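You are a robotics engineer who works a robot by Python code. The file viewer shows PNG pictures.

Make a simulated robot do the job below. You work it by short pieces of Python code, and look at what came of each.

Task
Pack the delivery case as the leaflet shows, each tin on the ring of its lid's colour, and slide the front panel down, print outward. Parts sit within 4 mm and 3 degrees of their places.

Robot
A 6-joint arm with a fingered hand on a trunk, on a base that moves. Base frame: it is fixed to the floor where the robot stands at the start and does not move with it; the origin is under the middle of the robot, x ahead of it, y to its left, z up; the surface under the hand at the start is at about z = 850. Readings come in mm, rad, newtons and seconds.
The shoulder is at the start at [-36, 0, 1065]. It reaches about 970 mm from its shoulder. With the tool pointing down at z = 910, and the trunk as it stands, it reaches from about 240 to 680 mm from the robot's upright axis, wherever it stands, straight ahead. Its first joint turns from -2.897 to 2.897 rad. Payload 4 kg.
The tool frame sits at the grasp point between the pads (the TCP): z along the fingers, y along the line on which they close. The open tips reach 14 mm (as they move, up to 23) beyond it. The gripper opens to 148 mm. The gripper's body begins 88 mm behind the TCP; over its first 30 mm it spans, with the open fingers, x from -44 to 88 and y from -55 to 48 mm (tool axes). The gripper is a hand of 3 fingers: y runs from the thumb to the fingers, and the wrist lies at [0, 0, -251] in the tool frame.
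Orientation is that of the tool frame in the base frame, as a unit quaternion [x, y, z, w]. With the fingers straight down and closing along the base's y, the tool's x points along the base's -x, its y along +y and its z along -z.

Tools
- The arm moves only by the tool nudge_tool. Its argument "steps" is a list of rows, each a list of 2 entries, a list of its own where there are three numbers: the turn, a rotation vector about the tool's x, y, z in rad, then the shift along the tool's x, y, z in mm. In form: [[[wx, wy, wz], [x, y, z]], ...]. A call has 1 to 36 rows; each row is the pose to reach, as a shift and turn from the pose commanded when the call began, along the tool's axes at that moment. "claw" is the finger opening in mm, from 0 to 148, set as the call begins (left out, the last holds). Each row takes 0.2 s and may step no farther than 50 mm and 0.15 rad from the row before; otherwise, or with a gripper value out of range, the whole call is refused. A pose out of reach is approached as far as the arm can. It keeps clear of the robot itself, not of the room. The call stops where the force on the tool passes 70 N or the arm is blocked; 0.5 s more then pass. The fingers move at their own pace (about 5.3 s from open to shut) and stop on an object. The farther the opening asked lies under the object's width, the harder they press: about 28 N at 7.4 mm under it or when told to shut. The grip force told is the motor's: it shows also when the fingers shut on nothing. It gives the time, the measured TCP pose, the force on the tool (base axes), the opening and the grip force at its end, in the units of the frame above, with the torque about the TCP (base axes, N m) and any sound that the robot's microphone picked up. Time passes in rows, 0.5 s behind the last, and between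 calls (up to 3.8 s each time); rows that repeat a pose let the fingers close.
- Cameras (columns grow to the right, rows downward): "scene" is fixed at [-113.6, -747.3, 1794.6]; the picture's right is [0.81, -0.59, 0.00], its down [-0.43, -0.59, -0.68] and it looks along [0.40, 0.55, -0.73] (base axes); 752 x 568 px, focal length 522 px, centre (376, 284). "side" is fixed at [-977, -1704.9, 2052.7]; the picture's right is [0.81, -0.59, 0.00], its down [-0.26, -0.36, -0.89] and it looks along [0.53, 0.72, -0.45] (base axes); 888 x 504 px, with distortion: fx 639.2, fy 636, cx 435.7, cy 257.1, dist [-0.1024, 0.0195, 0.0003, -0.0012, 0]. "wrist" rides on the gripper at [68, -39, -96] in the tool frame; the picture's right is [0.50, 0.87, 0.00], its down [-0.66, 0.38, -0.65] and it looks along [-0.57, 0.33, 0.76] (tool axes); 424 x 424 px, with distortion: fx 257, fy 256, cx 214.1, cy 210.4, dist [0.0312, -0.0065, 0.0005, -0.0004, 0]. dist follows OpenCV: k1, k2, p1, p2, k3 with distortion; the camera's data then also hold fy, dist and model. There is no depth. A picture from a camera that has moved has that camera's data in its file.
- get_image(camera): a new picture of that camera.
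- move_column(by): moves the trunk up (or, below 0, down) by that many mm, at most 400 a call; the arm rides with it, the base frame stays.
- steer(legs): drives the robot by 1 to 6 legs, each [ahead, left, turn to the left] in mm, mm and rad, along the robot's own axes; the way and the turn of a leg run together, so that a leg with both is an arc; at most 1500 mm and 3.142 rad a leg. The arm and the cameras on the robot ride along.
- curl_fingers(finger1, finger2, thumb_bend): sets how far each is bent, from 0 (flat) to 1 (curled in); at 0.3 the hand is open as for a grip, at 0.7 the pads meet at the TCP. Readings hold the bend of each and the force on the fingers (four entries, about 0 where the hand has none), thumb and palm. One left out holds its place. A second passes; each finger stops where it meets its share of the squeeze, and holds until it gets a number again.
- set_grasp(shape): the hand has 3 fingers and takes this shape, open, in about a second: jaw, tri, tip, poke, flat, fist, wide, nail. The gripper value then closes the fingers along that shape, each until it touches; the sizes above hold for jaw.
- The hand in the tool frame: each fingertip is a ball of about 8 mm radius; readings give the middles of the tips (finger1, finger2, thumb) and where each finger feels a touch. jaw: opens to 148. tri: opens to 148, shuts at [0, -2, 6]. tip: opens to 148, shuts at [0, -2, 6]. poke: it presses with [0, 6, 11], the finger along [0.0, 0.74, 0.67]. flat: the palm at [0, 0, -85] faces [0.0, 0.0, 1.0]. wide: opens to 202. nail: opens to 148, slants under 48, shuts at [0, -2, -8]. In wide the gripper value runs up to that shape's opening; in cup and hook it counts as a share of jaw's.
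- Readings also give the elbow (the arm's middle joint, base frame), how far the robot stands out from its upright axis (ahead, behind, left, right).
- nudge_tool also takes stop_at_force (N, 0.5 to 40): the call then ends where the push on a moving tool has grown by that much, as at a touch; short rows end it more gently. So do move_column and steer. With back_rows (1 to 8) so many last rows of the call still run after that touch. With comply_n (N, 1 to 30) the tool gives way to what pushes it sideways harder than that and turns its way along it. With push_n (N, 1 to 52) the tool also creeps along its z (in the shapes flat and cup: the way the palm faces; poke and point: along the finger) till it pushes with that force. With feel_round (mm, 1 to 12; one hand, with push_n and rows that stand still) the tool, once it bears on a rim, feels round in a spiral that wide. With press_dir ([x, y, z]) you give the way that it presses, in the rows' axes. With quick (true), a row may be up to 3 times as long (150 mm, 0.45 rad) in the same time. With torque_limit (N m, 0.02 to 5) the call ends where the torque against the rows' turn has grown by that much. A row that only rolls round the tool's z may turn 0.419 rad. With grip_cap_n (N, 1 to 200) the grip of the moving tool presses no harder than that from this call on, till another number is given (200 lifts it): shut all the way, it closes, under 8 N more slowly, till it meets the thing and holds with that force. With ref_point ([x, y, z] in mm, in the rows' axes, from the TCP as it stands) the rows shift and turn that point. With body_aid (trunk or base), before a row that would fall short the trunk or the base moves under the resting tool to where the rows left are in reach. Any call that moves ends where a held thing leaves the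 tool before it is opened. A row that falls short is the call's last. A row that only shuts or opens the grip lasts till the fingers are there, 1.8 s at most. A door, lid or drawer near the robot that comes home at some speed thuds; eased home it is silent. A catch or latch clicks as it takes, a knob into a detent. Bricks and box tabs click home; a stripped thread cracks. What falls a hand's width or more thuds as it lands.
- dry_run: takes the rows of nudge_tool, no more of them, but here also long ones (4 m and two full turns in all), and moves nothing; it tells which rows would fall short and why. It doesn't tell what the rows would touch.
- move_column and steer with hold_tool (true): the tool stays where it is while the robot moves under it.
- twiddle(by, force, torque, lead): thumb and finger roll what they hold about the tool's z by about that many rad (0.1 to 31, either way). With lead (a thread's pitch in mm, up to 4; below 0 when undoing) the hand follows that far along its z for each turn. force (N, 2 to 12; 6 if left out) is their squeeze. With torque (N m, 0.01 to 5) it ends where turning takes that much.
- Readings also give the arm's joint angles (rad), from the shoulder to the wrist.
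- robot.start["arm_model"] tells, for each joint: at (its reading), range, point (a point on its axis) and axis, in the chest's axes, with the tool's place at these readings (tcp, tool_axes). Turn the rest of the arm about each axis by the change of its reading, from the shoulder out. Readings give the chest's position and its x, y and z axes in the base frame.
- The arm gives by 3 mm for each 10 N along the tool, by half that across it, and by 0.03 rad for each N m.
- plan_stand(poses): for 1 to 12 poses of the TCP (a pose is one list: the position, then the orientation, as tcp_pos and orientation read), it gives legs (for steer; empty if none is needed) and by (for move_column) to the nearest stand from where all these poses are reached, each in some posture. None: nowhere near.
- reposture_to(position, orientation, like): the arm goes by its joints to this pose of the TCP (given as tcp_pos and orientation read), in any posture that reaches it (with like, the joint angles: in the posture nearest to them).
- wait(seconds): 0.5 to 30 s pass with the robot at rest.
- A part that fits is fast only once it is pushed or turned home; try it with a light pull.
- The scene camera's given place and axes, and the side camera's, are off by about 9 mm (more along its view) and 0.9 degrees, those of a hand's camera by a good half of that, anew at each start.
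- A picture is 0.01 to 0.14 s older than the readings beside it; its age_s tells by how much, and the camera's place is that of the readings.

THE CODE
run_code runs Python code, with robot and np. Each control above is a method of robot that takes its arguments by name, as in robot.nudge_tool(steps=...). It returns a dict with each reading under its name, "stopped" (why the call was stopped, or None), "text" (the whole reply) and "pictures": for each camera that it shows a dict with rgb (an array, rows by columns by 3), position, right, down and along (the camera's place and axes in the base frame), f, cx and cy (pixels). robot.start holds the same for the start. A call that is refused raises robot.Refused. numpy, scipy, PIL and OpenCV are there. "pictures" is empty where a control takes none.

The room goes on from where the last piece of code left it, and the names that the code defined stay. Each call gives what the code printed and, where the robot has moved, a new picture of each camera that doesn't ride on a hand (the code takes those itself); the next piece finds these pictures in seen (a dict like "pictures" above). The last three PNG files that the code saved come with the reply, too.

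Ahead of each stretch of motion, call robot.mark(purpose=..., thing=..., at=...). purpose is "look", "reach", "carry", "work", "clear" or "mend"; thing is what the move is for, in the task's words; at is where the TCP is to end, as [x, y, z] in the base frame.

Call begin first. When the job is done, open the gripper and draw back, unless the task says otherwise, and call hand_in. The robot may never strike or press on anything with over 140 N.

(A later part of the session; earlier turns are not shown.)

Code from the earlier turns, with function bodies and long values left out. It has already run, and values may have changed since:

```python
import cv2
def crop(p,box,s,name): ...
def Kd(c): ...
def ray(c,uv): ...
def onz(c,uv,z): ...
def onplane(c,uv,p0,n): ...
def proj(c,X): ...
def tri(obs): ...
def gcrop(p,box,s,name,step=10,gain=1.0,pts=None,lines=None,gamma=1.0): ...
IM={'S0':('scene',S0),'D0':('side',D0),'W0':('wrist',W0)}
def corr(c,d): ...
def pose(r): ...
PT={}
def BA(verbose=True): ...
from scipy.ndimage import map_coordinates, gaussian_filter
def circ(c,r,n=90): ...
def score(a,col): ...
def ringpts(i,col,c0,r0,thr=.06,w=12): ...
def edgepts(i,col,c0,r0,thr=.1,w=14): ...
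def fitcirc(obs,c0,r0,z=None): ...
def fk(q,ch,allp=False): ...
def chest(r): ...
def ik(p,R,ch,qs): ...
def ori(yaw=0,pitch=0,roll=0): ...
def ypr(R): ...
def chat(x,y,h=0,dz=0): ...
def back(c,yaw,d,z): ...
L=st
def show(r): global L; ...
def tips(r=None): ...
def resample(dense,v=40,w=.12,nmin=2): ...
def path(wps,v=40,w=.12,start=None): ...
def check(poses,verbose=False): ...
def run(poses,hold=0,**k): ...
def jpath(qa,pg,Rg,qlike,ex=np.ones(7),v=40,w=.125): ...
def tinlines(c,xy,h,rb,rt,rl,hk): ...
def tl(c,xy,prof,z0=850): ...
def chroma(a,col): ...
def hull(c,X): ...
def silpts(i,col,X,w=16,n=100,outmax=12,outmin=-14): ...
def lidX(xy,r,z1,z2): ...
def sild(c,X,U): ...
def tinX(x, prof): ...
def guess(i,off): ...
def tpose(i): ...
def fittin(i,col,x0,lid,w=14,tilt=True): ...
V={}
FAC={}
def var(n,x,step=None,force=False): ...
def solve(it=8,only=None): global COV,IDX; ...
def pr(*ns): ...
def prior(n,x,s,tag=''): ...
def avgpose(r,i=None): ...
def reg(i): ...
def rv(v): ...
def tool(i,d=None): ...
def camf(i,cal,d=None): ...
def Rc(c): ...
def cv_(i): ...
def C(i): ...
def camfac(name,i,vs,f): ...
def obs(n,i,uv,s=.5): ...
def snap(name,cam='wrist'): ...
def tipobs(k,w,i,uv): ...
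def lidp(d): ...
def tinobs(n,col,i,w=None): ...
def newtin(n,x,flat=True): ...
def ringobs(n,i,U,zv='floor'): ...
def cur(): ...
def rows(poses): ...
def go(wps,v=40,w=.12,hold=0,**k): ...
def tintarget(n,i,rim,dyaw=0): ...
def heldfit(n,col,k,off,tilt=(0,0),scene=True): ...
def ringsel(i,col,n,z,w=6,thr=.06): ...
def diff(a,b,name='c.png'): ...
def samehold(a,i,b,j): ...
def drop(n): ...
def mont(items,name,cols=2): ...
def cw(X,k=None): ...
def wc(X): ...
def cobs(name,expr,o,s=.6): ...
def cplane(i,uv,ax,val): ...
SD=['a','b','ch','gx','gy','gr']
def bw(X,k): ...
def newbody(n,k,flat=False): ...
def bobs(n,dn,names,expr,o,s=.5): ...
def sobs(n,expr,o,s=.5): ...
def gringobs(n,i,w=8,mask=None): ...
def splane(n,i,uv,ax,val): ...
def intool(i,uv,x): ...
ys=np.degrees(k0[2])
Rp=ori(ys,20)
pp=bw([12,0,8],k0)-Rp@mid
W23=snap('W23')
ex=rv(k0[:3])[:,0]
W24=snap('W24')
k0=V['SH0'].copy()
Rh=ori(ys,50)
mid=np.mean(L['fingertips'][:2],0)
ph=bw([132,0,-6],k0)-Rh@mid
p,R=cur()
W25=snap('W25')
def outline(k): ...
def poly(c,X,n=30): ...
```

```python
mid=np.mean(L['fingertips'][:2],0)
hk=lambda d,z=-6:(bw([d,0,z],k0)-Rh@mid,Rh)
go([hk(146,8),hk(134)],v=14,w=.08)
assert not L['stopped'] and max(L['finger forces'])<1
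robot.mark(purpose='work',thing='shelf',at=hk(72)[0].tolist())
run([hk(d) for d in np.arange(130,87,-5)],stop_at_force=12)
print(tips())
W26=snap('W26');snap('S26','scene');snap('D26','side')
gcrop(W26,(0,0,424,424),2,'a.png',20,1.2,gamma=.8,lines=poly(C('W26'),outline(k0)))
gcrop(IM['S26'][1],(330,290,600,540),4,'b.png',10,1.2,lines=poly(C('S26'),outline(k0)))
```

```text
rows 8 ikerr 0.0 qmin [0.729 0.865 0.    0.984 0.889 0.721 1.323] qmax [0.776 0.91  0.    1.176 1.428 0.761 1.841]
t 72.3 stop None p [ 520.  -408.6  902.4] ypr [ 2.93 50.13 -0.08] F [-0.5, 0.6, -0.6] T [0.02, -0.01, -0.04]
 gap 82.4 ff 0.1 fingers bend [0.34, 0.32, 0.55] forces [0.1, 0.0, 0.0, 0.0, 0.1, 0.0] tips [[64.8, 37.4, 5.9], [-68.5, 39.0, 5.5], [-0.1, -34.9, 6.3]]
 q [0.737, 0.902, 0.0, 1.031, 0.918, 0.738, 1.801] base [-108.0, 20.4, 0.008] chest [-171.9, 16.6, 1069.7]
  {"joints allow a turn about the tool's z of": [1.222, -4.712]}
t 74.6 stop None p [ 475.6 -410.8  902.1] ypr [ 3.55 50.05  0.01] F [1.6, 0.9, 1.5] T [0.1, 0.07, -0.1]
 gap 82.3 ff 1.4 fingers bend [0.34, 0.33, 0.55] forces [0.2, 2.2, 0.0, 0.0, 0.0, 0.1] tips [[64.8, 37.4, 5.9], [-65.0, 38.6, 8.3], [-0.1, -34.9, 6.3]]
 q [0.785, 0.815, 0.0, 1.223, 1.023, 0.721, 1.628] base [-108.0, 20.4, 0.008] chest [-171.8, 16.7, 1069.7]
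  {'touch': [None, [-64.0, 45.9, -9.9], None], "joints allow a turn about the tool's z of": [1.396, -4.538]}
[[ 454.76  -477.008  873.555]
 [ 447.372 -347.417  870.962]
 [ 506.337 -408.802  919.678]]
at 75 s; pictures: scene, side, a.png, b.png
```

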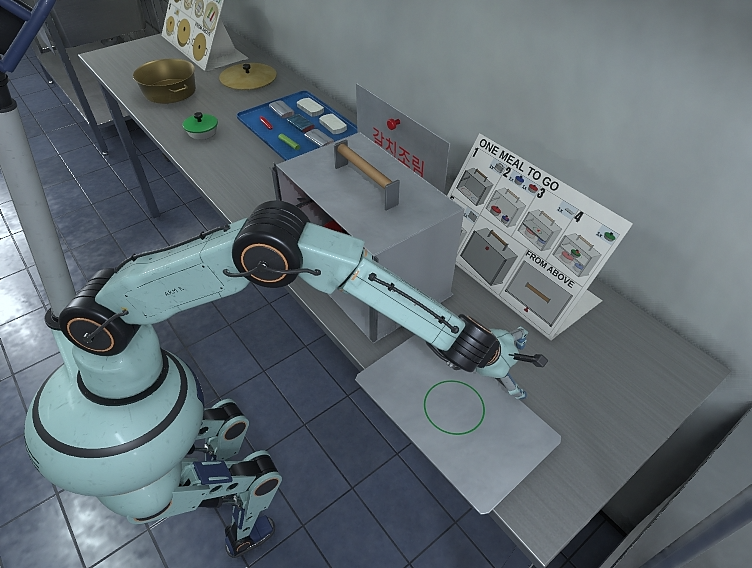

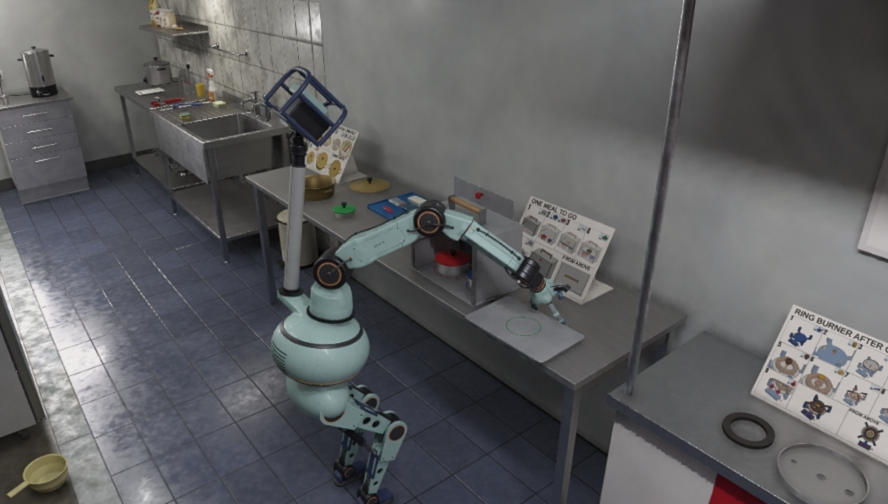

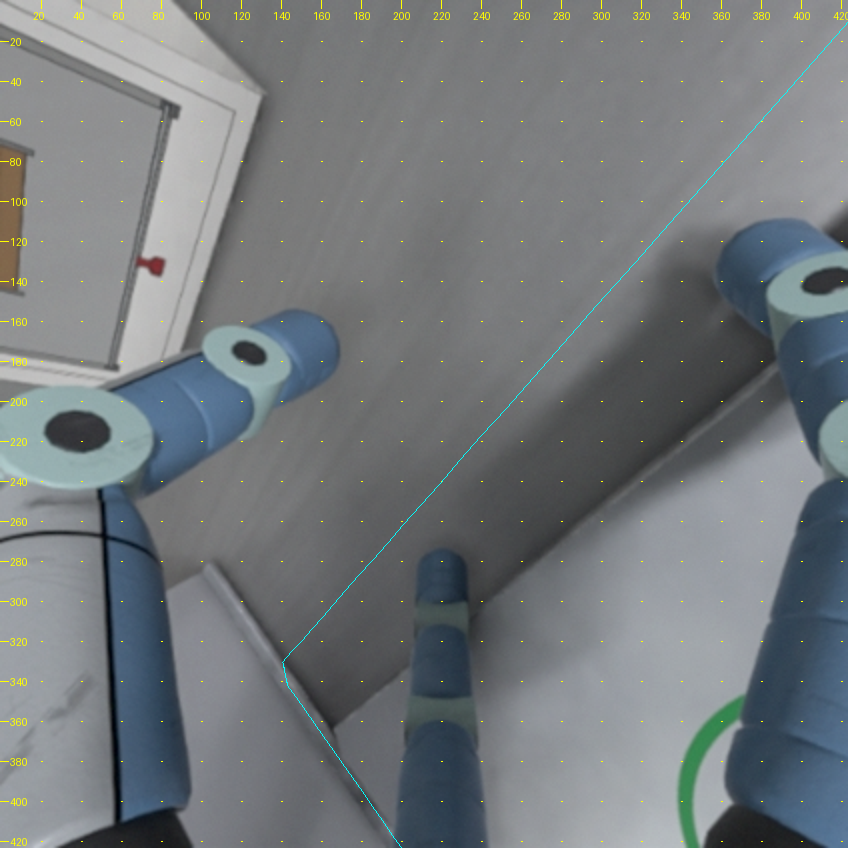

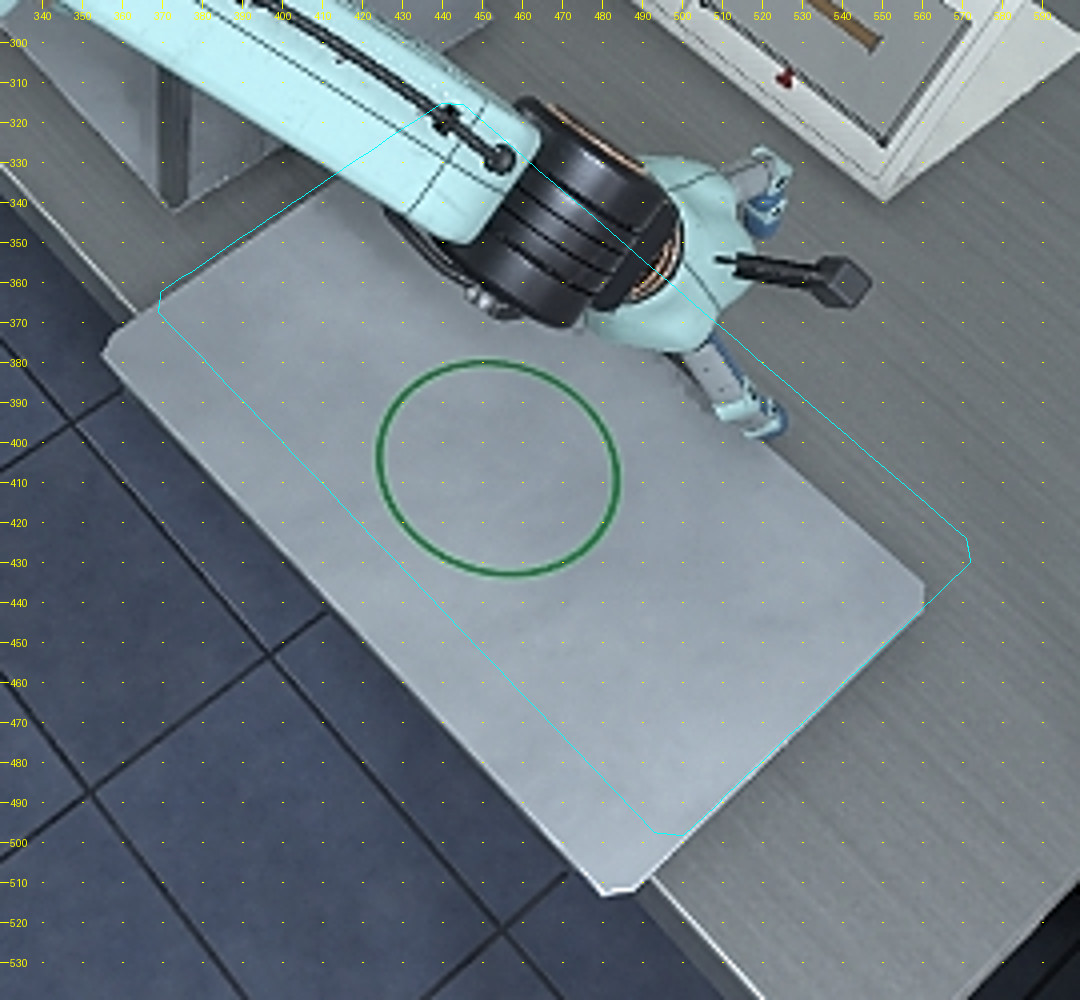

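```python
k1=k0.copy();k1[3:]=bw([-35,0,0],k0);newbody('SH1',k1)
def lineobs(n,dn,names,e1,e2,i,w=4,m=24,sign=0,mask=None,thr=4,s=.35,rng=(.03,.97)):
    # edge between model points e1,e2: strongest grey step near the predicted line
    c1=compile(e1,'e','eval');c2=compile(e2,'e','eval');c=C(i);g_=gaussian_filter(c['rgb'].astype(float).mean(2),.5)
    ev=lambda cc,d:np.array(eval(cc,dict(zip(names,d))),float)
    A,B=bw(ev(c1,V[dn]),V[n]),bw(ev(c2,V[dn]),V[n]);U=[];T=[];O=[]
    for t in np.linspace(*rng,m):
        X=A+(B-A)*t;D=Rc(c)@(X-c['position'])
        if D[2]<10 or np.hypot(*D[:2])>1.3*D[2]: continue
        u=proj(c,X);tt=proj(c,X+(B-A)*.01)-u;tt/=np.linalg.norm(tt);nn=np.array([tt[1],-tt[0]]);d=np.arange(-w,w+.01,.1);uv=u+d[:,None]*nn
        if uv.min()<1 or uv[:,0].max()>g_.shape[1]-2 or uv[:,1].max()>g_.shape[0]-2: continue
        if mask and not mask(u): continue
        v=map_coordinates(g_,[uv[:,1],uv[:,0]],order=3);gr=np.gradient(v)/.1;gr=np.abs(gr) if sign==0 else gr*sign;k=gr.argmax()
        if gr[k]<thr or k<3 or k>len(d)-4: continue
        U.append(uv[k]);T.append(t);O.append(d[k])
    if len(U)<3: print('few',e1,e2,i);FAC.pop((n+e1+e2,i),None);return np.zeros((0,2))
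    U=np.array(U);T=np.array(T);O=np.array(O);best=None
    for a in range(len(T)):
        for b in range(a+1,len(T)):
            ok=np.abs(O-(O[a]+(O[b]-O[a])*(T-T[a])/(T[b]-T[a])))<.6
            if best is None or ok.sum()>best.sum(): best=ok
    U=U[best];T=T[best];linepts(n,dn,names,e1,e2,i,U,s*np.sqrt(max(1,len(U)/3)));return U
def linepts(n,dn,names,e1,e2,i,U,s=.5):
    c1=compile(e1,'e','eval');c2=compile(e2,'e','eval');K,d_=Kd(IM[i][1])
    N=np.c_[cv2.undistortPoints(np.array(U,float).reshape(-1,1,2),K,d_)[:,0],np.ones(len(U))]
    def f(c,k,d):
        e=dict(zip(names,d));A=Rc(c)@(bw(eval(c1,e),k)-c['position']);B=Rc(c)@(bw(eval(c2,e),k)-c['position']);l=np.cross(A,B)
        return N@l/np.hypot(l[0],l[1])*c['f']/s
    camfac(n+e1+e2,i,[n,dn],f)
SE={'front':('(-a,b-ch,0)','(-a,-b+ch,0)'),'right':('(-a+ch,-b,0)','(a-ch,-b,0)'),'back':('(a,-b+ch,0)','(a,b-ch,0)'),'left':('(a-ch,b,0)','(-a+ch,b,0)')}
def shelfedges(n,i,which=SE,**k): return np.concatenate([lineobs(n,'sd',SD,*SE[e],i,**k) for e in which])
for rep in range(2):
    gringobs('SH1','S26');gringobs('SH1','W26');U=shelfedges('SH1','S26');U2=shelfedges('SH1','W26',['back'],w=8,thr=2)
    solve(only=['SH1','TW26'])
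pr('SH1');print(np.degrees(V['SH1'][:3]),(V['SH1'][3:]-k0[3:])@rv(k0[:3]))
gcrop(IM['S26'][1],(330,290,600,540),4,'b.png',10,1.2,lines=poly(C('S26'),outline(V['SH1'])),pts=U)
gcrop(W26,(0,0,424,424),2,'a.png',20,1.2,gamma=.8,lines=poly(C('W26'),outline(V['SH1'])),pts=U2)
gcrop(W26,(30,20,130,200),6,'c.png',20,1.1)
```

```text
S26 ring pts 90
W26 ring pts 14
cost 46.1
S26 ring pts 90
W26 ring pts 12
cost 58.2
SH1 [-0.01, -0.02, 0.06, 322.3, -420.27, 880.5] +- [0.0, 0.01, 0.0, 0.39, 0.28, 0.72]
[-0.646 -1.15   3.478] [-37.576  -2.68    1.615]
at 75 s; pictures: b.png, a.png, c.png
```

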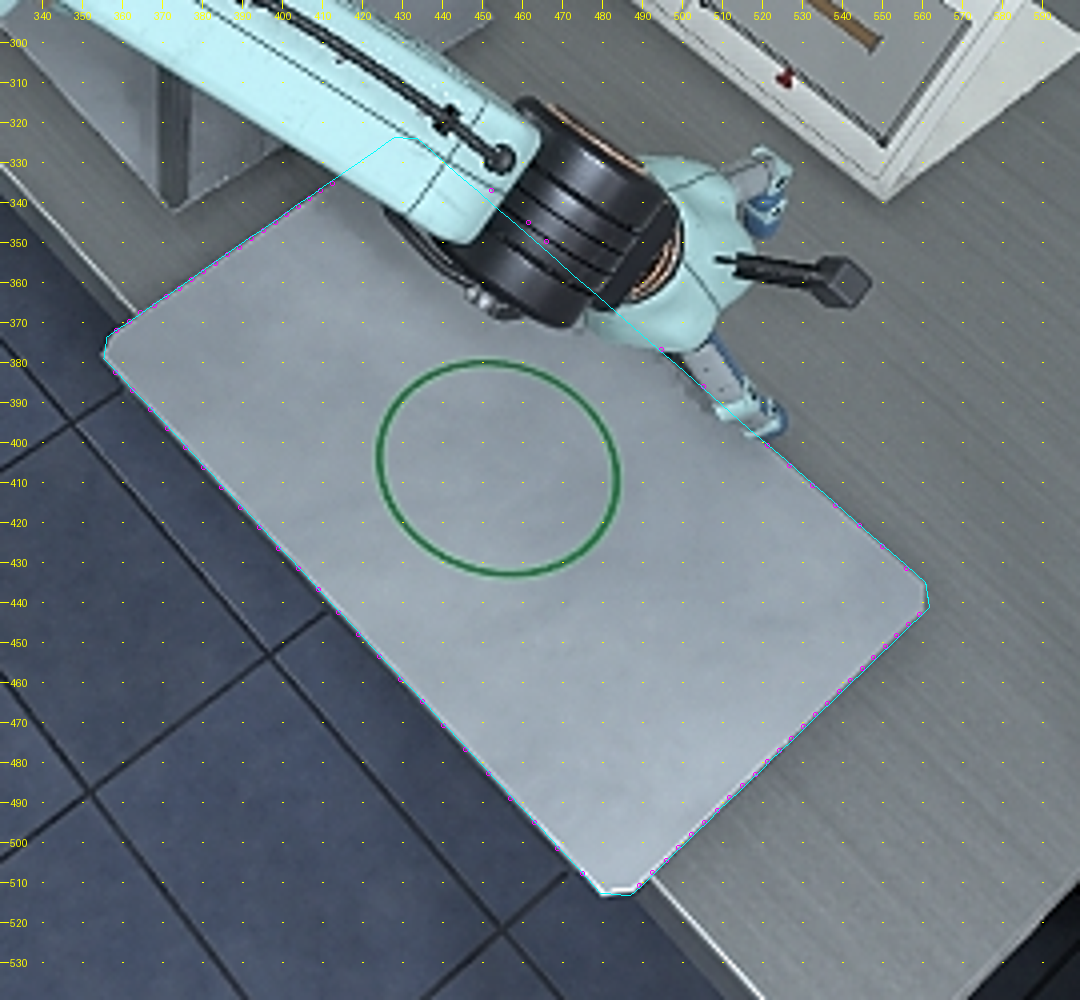

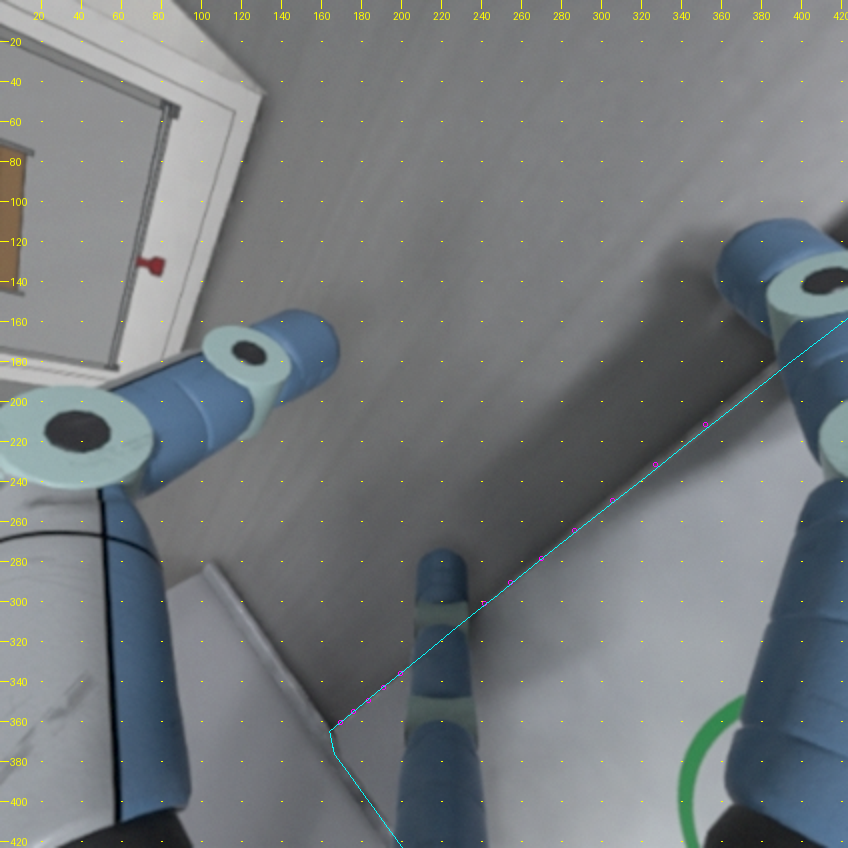

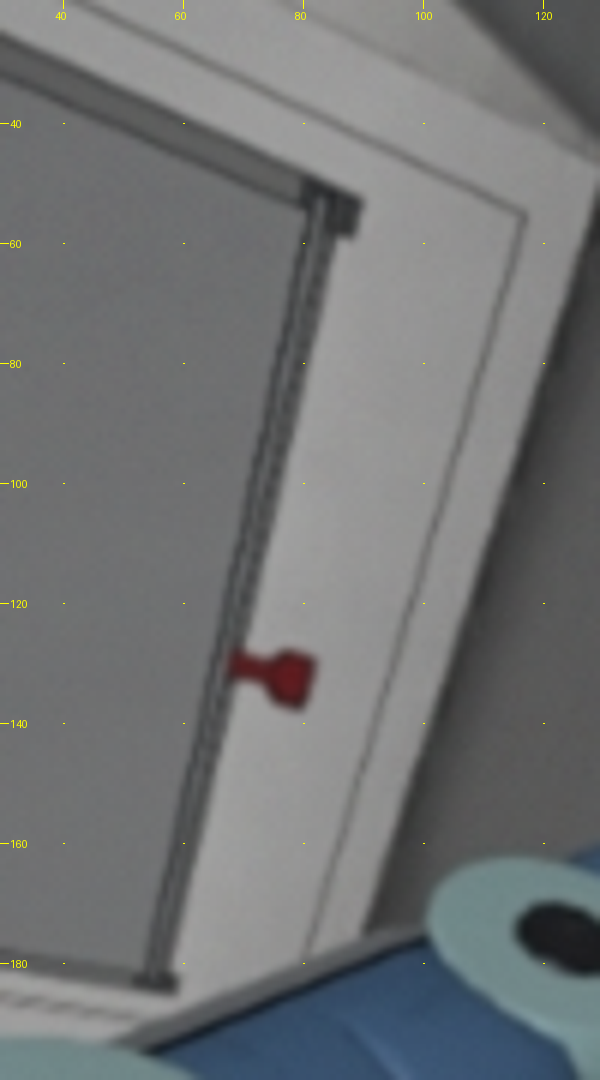

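```python
for k in [k for k in FAC if 'SH1' in FAC[k][0] and k[1]=='S26' and 'ring' not in k[0]]: del FAC[k]
prior('SH1',[0,0,.0607,322,-420,k0[5]],[.0005,.0005,.003,50,50,.1])
solve(only=['SH1','TW26']);pr('SH1','TW26')
for k,(vs,f,r) in FAC.items():
    if 'SH1' in vs: print(k,np.round(f(*[V[n] for n in vs]),1)[:14])
gcrop(IM['D26'][1],(455,280,600,375),8,'b.png',10,1.2,lines=poly(C('D26'),outline(V['SH1'])))
gcrop(IM['D1'][1],(455,280,600,375),8,'a.png',10,1.2,lines=poly(C('D1'),outline(V['SH0'])))
```

```text
cost 44.0
SH1 [0.0, -0.0, 0.06, 323.15, -420.09, 878.94] +- [0.0, 0.0, 0.0, 0.29, 0.29, 0.1]
TW26 [-0.0, -0.0, -0.0, -1.03, 1.63, -2.59] +- [0.0, 0.0, 0.0, 0.33, 0.36, 0.37]
('prior', 'SH1') [ 0.1 -0.1 -0.1  0.  -0.   0.6]
('SH1ring', 'S26') [-0.   0.  -0.1 -0.1 -0.1 -0.1 -0.1  0.1 -0.   0.1 -0.1  0.1  0.2  0.2]
('SH1ring', 'W26') [ 2.1 -2.2 -1.7 -1.3 -0.7 -0.4 -0.5  0.   0.2  0.4  0.6  0.5]
('SH1(a,-b+ch,0)(a,b-ch,0)', 'W26') [ 2.5  2.4  1.9  1.6  1.   1.2  1.   0.  -0.  -0.1  0.1 -0. ]
at 75 s; pictures: b.png, a.png
```

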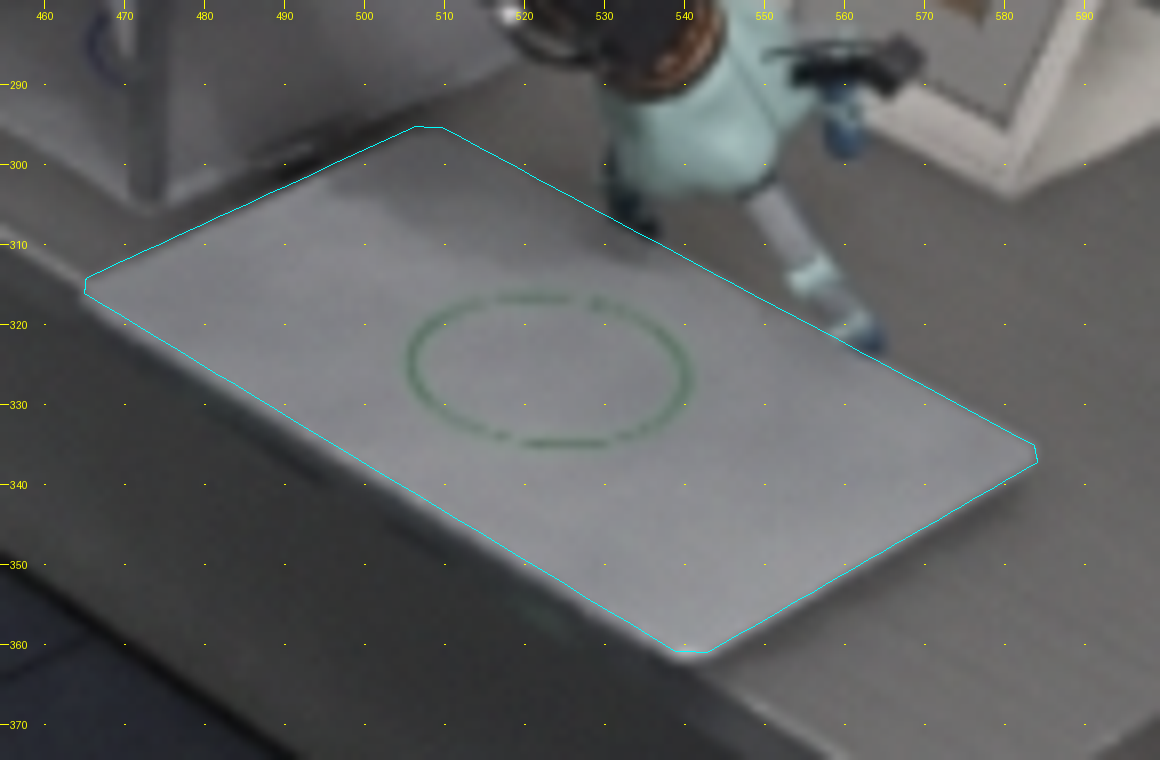

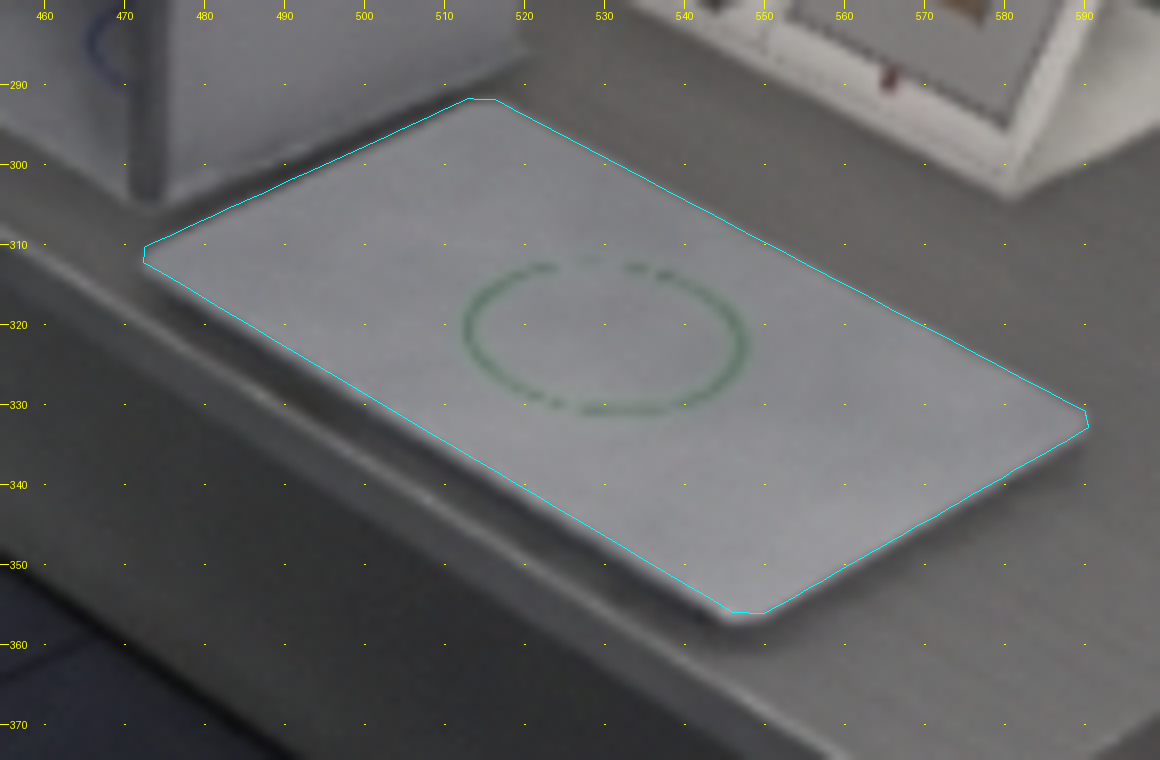

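```python
drop('SH1');V['TW26'][:]=0
print('check',proj(C('W26'),PT['leafBR']*0+V['leafBR']),'seen (131.5,46.5)',proj(C('W25'),V['leafBR']),'seen (237,123)')
robot.mark(purpose='reach',thing='shelf',at=[228,-426,878])
go([hk(100,-4),hk(106,16)],v=10,w=.08)
W27=snap('W27');snap('S27','scene')
newbody('SH1',[0,0,.0607,323.1,-420.1,878.9]);gringobs('SH1','S27');solve(only=['SH1']);pr('SH1');print(np.degrees(V['SH1'][:3]))
k1=np.array([0,0,.0607,323.1,-420.1,878.9]);V['SH1']=k1.copy()
gcrop(W27,(0,0,424,424),2,'a.png',20,1.2,gamma=.8,lines=poly(C('W27'),outline(k1)))
gcrop(IM['S27'][1],(330,290,600,540),4,'b.png',10,1.2,lines=poly(C('S27'),outline(k1)))
```

```text
check [131.303  43.227] seen (131.5,46.5) [237.398 120.704] seen (237,123)
rows 6 ikerr 0.0 qmin [0.771 0.813 0.    1.154 0.958 0.721 1.635] qmax [0.782 0.829 0.    1.216 1.02  0.747 1.726]
t 76.5 stop None p [ 490.8 -409.2  922.6] ypr [ 3.59 50.03 -0.03] F [-0.6, 0.4, 0.1] T [0.0, 0.0, -0.05]
 gap 81.9 ff 0.0 fingers bend [0.34, 0.32, 0.55] forces [0.0, 0.0, 0.0, 0.0, 0.0, 0.0] tips [[63.6, 37.3, 5.8], [-67.7, 39.3, 6.1], [-0.1, -34.9, 6.3]]
 q [0.773, 0.815, 0.0, 1.154, 0.958, 0.75, 1.723] base [-108.0, 20.4, 0.008] chest [-171.9, 16.6, 1069.7]
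  {"joints allow a turn about the tool's z of": [1.222, -4.712]}
S27 ring pts 90
cost 0.5
SH1 [-0.0, -0.0, 0.06, 320.76, -420.61, 880.16] +- [0.02, 0.02, 0.24, 2.66, 2.01, 5.65]
[-0.052 -0.027  3.511]
at 76 s; pictures: scene, side, a.png, b.png
```

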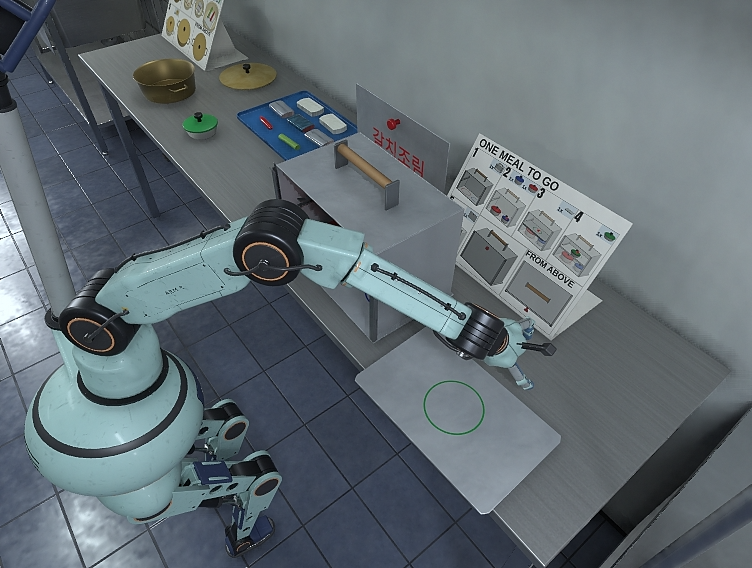

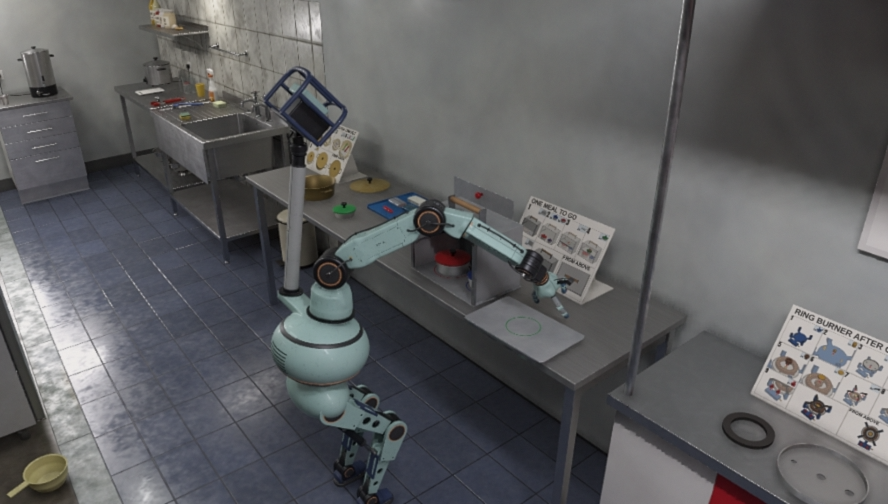

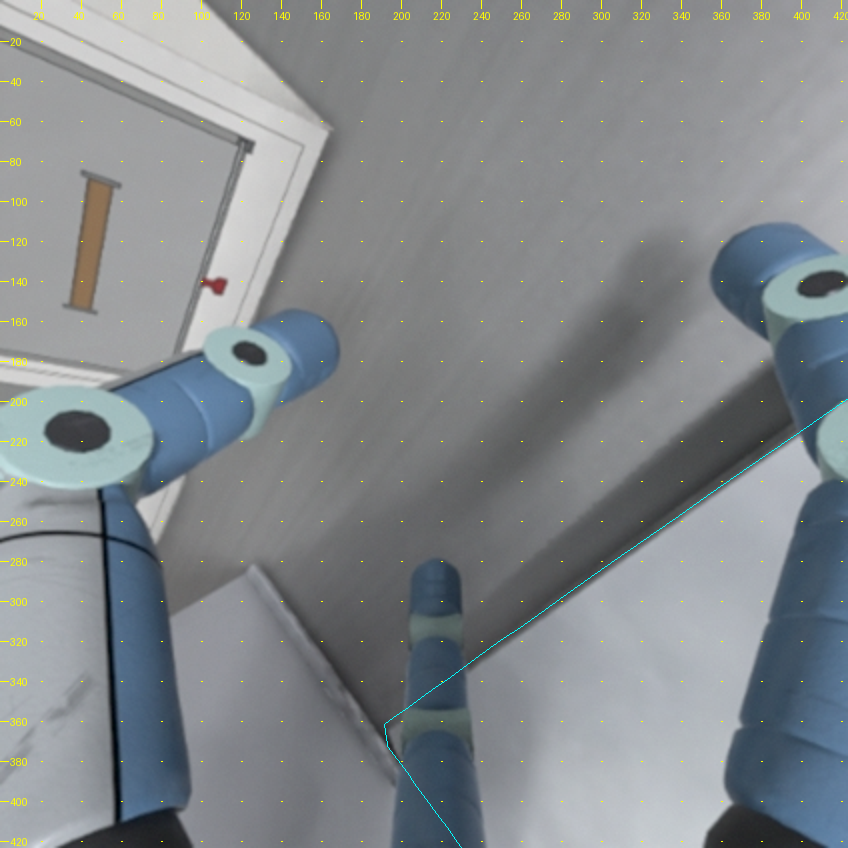

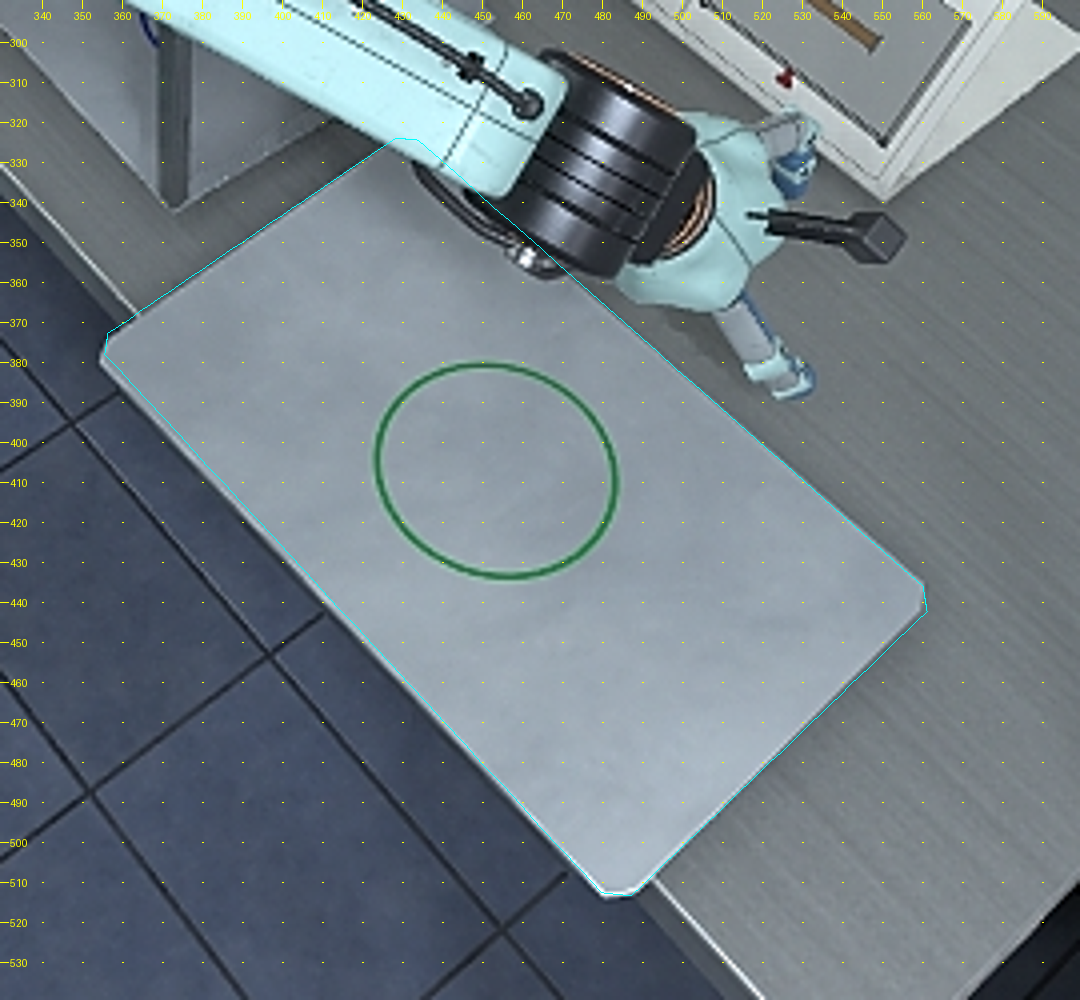

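```python
go([((465,-411,965),ori(ys,34)),((390,-420,1030),ori(ys,-5))],v=35,w=.12);assert not L['stopped']
show(robot.steer(legs=[[-240,0,0]]));assert not L['stopped']
show(robot.move_column(by=-170));print(L['chest axes'],L['trunk travel left (down, up)'],L['stands out'])
W28=snap('W28');snap('S28','scene')
k1=np.array([0,0,.0607,321.3,-420.2,878.9])
gcrop(W28,(0,0,424,424),3,'a.png',20,1.2,gamma=.8,lines=poly(C('W28'),outline(k1)))
```

```text
rows 11 ikerr 0.0 qmin [0.783 0.694 0.    1.195 1.029 0.74  0.57 ] qmax [1.012 0.794 0.    1.687 2.13  1.478 1.652]
t 79.3 stop None p [ 390.8 -420.4 1031.1] ypr [ 3.23 -5.38 -0.38] F [0.1, 0.6, 0.9] T [0.0, 0.0, 0.0]
 gap 82.0 ff 0.0 fingers bend [0.34, 0.32, 0.55] forces [0.0, 0.0, 0.0, 0.1, 0.0, 0.0] tips [[63.6, 37.3, 5.8], [-67.7, 39.3, 6.1], [-0.1, -34.9, 6.3]]
 q [1.011, 0.784, 0.0, 1.689, 2.138, 1.484, 0.56] base [-108.0, 20.4, 0.008] chest [-171.9, 16.5, 1069.7]
  {"joints allow a turn about the tool's z of": [2.443, -3.491]}
t 81.4 stop None p [ 153.  -422.2 1029.9] ypr [ 3.23 -5.38 -0.38] F [0.3, 0.7, 0.6] T [0.02, 0.04, -0.02]
 gap 82.0 ff 0.0 fingers bend [0.34, 0.32, 0.55] forces [0.0, 0.1, 0.1, 0.0, 0.0, 0.1] tips [[63.6, 37.3, 5.8], [-67.7, 39.3, 6.1], [-0.1, -34.9, 6.3]]
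 q [1.011, 0.784, 0.0, 1.688, 2.138, 1.484, 0.562] base [-344.7, 15.9, 0.007] chest [-409.2, 13.4, 1070.4]
t 84.0 stop None p [ 153.2 -423.3  861.2] ypr [ 3.23 -5.38 -0.38] F [-0.5, -0.4, 0.2] T [0.01, 0.01, -0.04]
 gap 82.0 ff 0.1 fingers bend [0.34, 0.32, 0.55] forces [0.1, 0.0, 0.1, 0.2, 0.0, 0.0] tips [[63.6, 37.3, 5.8], [-67.7, 39.3, 6.1], [-0.1, -34.9, 6.3]]
 q [1.037, 0.731, 0.0, 1.721, 2.152, 1.543, 0.579] base [-345.2, 15.9, 0.007] chest [-393.1, 15.0, 898.6]
[[0.9714, 0.0092, -0.2371], [-0.0095, 1.0, 0.0], [0.2371, 0.0022, 0.9715]] [-47.0, 270.0] [514.0, 314.0, 344.0, 543.0]
at 84 s; pictures: scene, side, a.png
```

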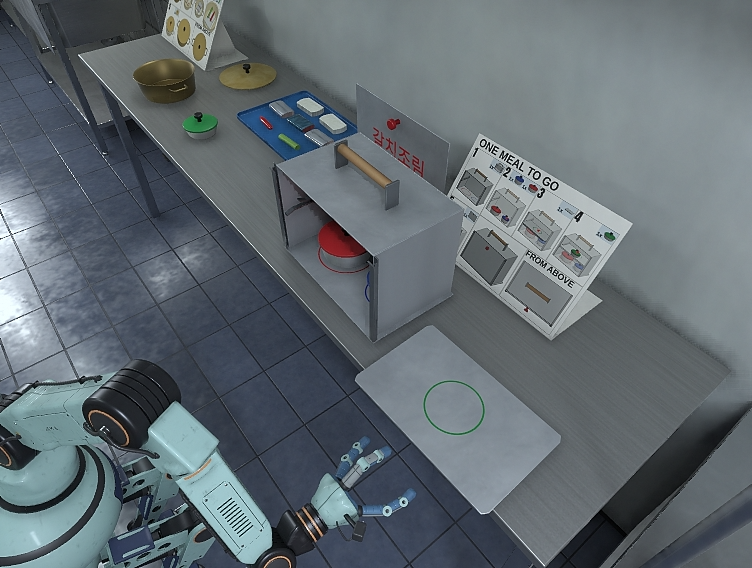

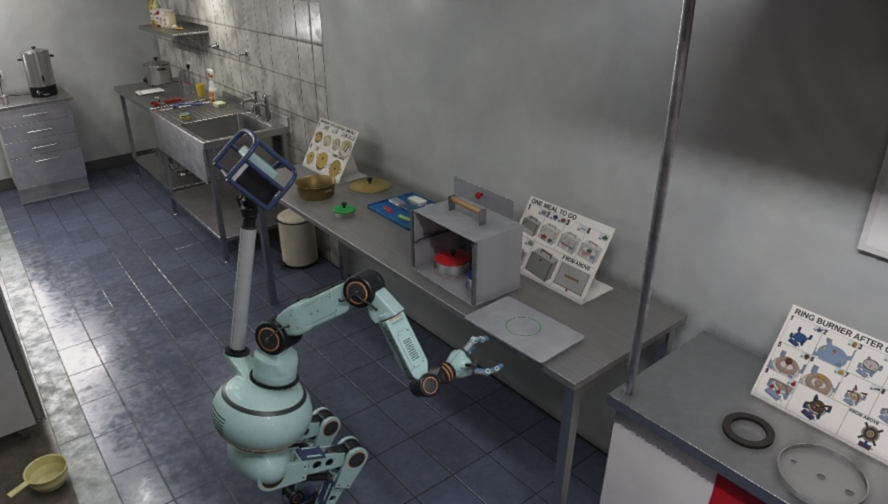

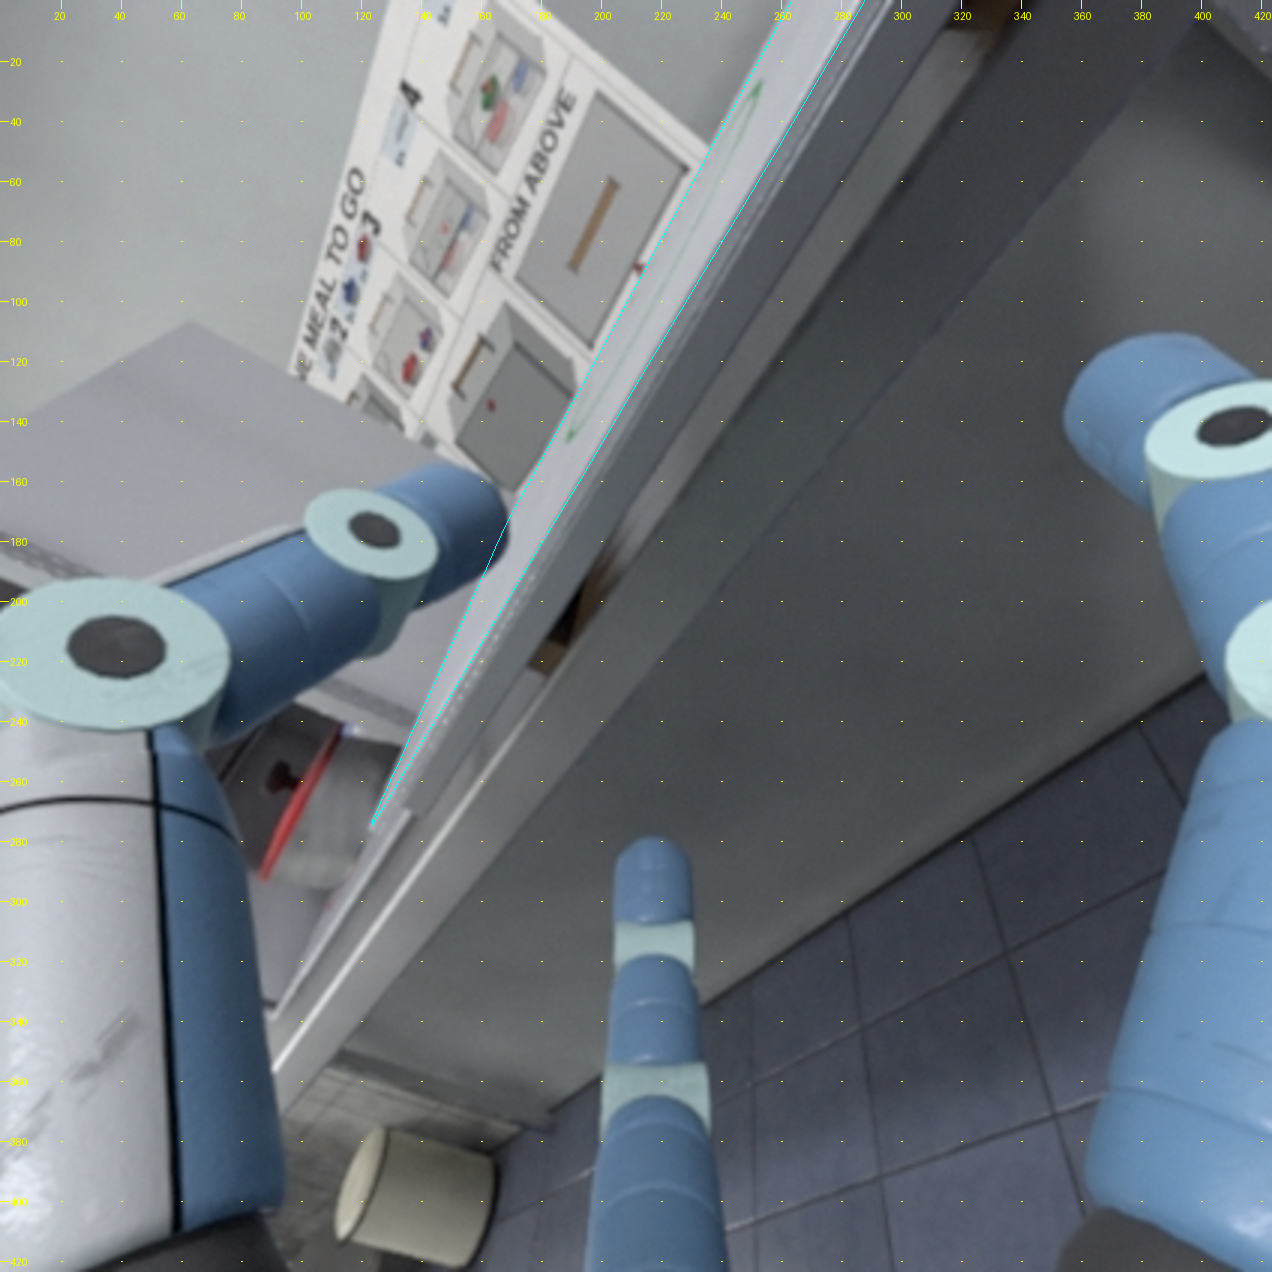

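```python
newbody('SH1',k1,True);FAC['sameZ']=(['SH0','SH1'],lambda a,b:(a[5:]-b[5:])/.1,False)
gringobs('SH1','S28');gringobs('SH1','S27')
linepts('SH1','sd',SD,*SE['back'],'W27',[(240,330),(300,286.5),(400,215)],1.5) if False else None
U=shelfedges('SH1','W27',['back'],w=6,thr=6)
solve(only=['SH1','TW27','TW28']);pr('SH1');print(np.degrees(V['SH1'][:3]))
mont([('W28',(215,40,305,130),7,dict(gain=1.2)),('W28',(110,190,200,280),7,dict(gain=1.2)),('S28',(345,362,375,392),20,dict(gain=1.1,step=5)),('S28',(468,492,498,522),20,dict(gain=1.1,step=5))],'a.png')
show(robot.curl_fingers(finger1=0.535,finger2=0.535,thumb_bend=0.55))
```

```text
S28 ring pts 90
S27 ring pts 90
cost 2.3
SH1 [0.0, -0.0, 0.07, 321.42, -420.15, 878.88] +- [0.0, 0.0, 0.0, 0.22, 0.22, 0.1]
[ 0.001 -0.001  4.187]
t 85.3 stop None p [ 153.1 -421.8  860.5] ypr [ 3.23 -5.38 -0.38] F [-0.1, -0.1, 0.0] T [0.01, 0.01, 0.05]
 gap 51.3 ff 0.0 fingers bend [0.52, 0.48, 0.55] forces [0.0, 0.0, 0.0, 0.0, 0.1, 0.1] tips [[36.4, 20.7, 6.9], [-41.0, 23.3, 9.2], [-0.5, -36.1, 5.9]]
 q [1.037, 0.733, 0.0, 1.721, 2.152, 1.543, 0.579] base [-345.1, 15.9, 0.007] chest [-393.1, 15.1, 898.6]
  {'mean force': [0.09, -0.19, -0.05]}
at 85 s; pictures: scene, side, a.png
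```

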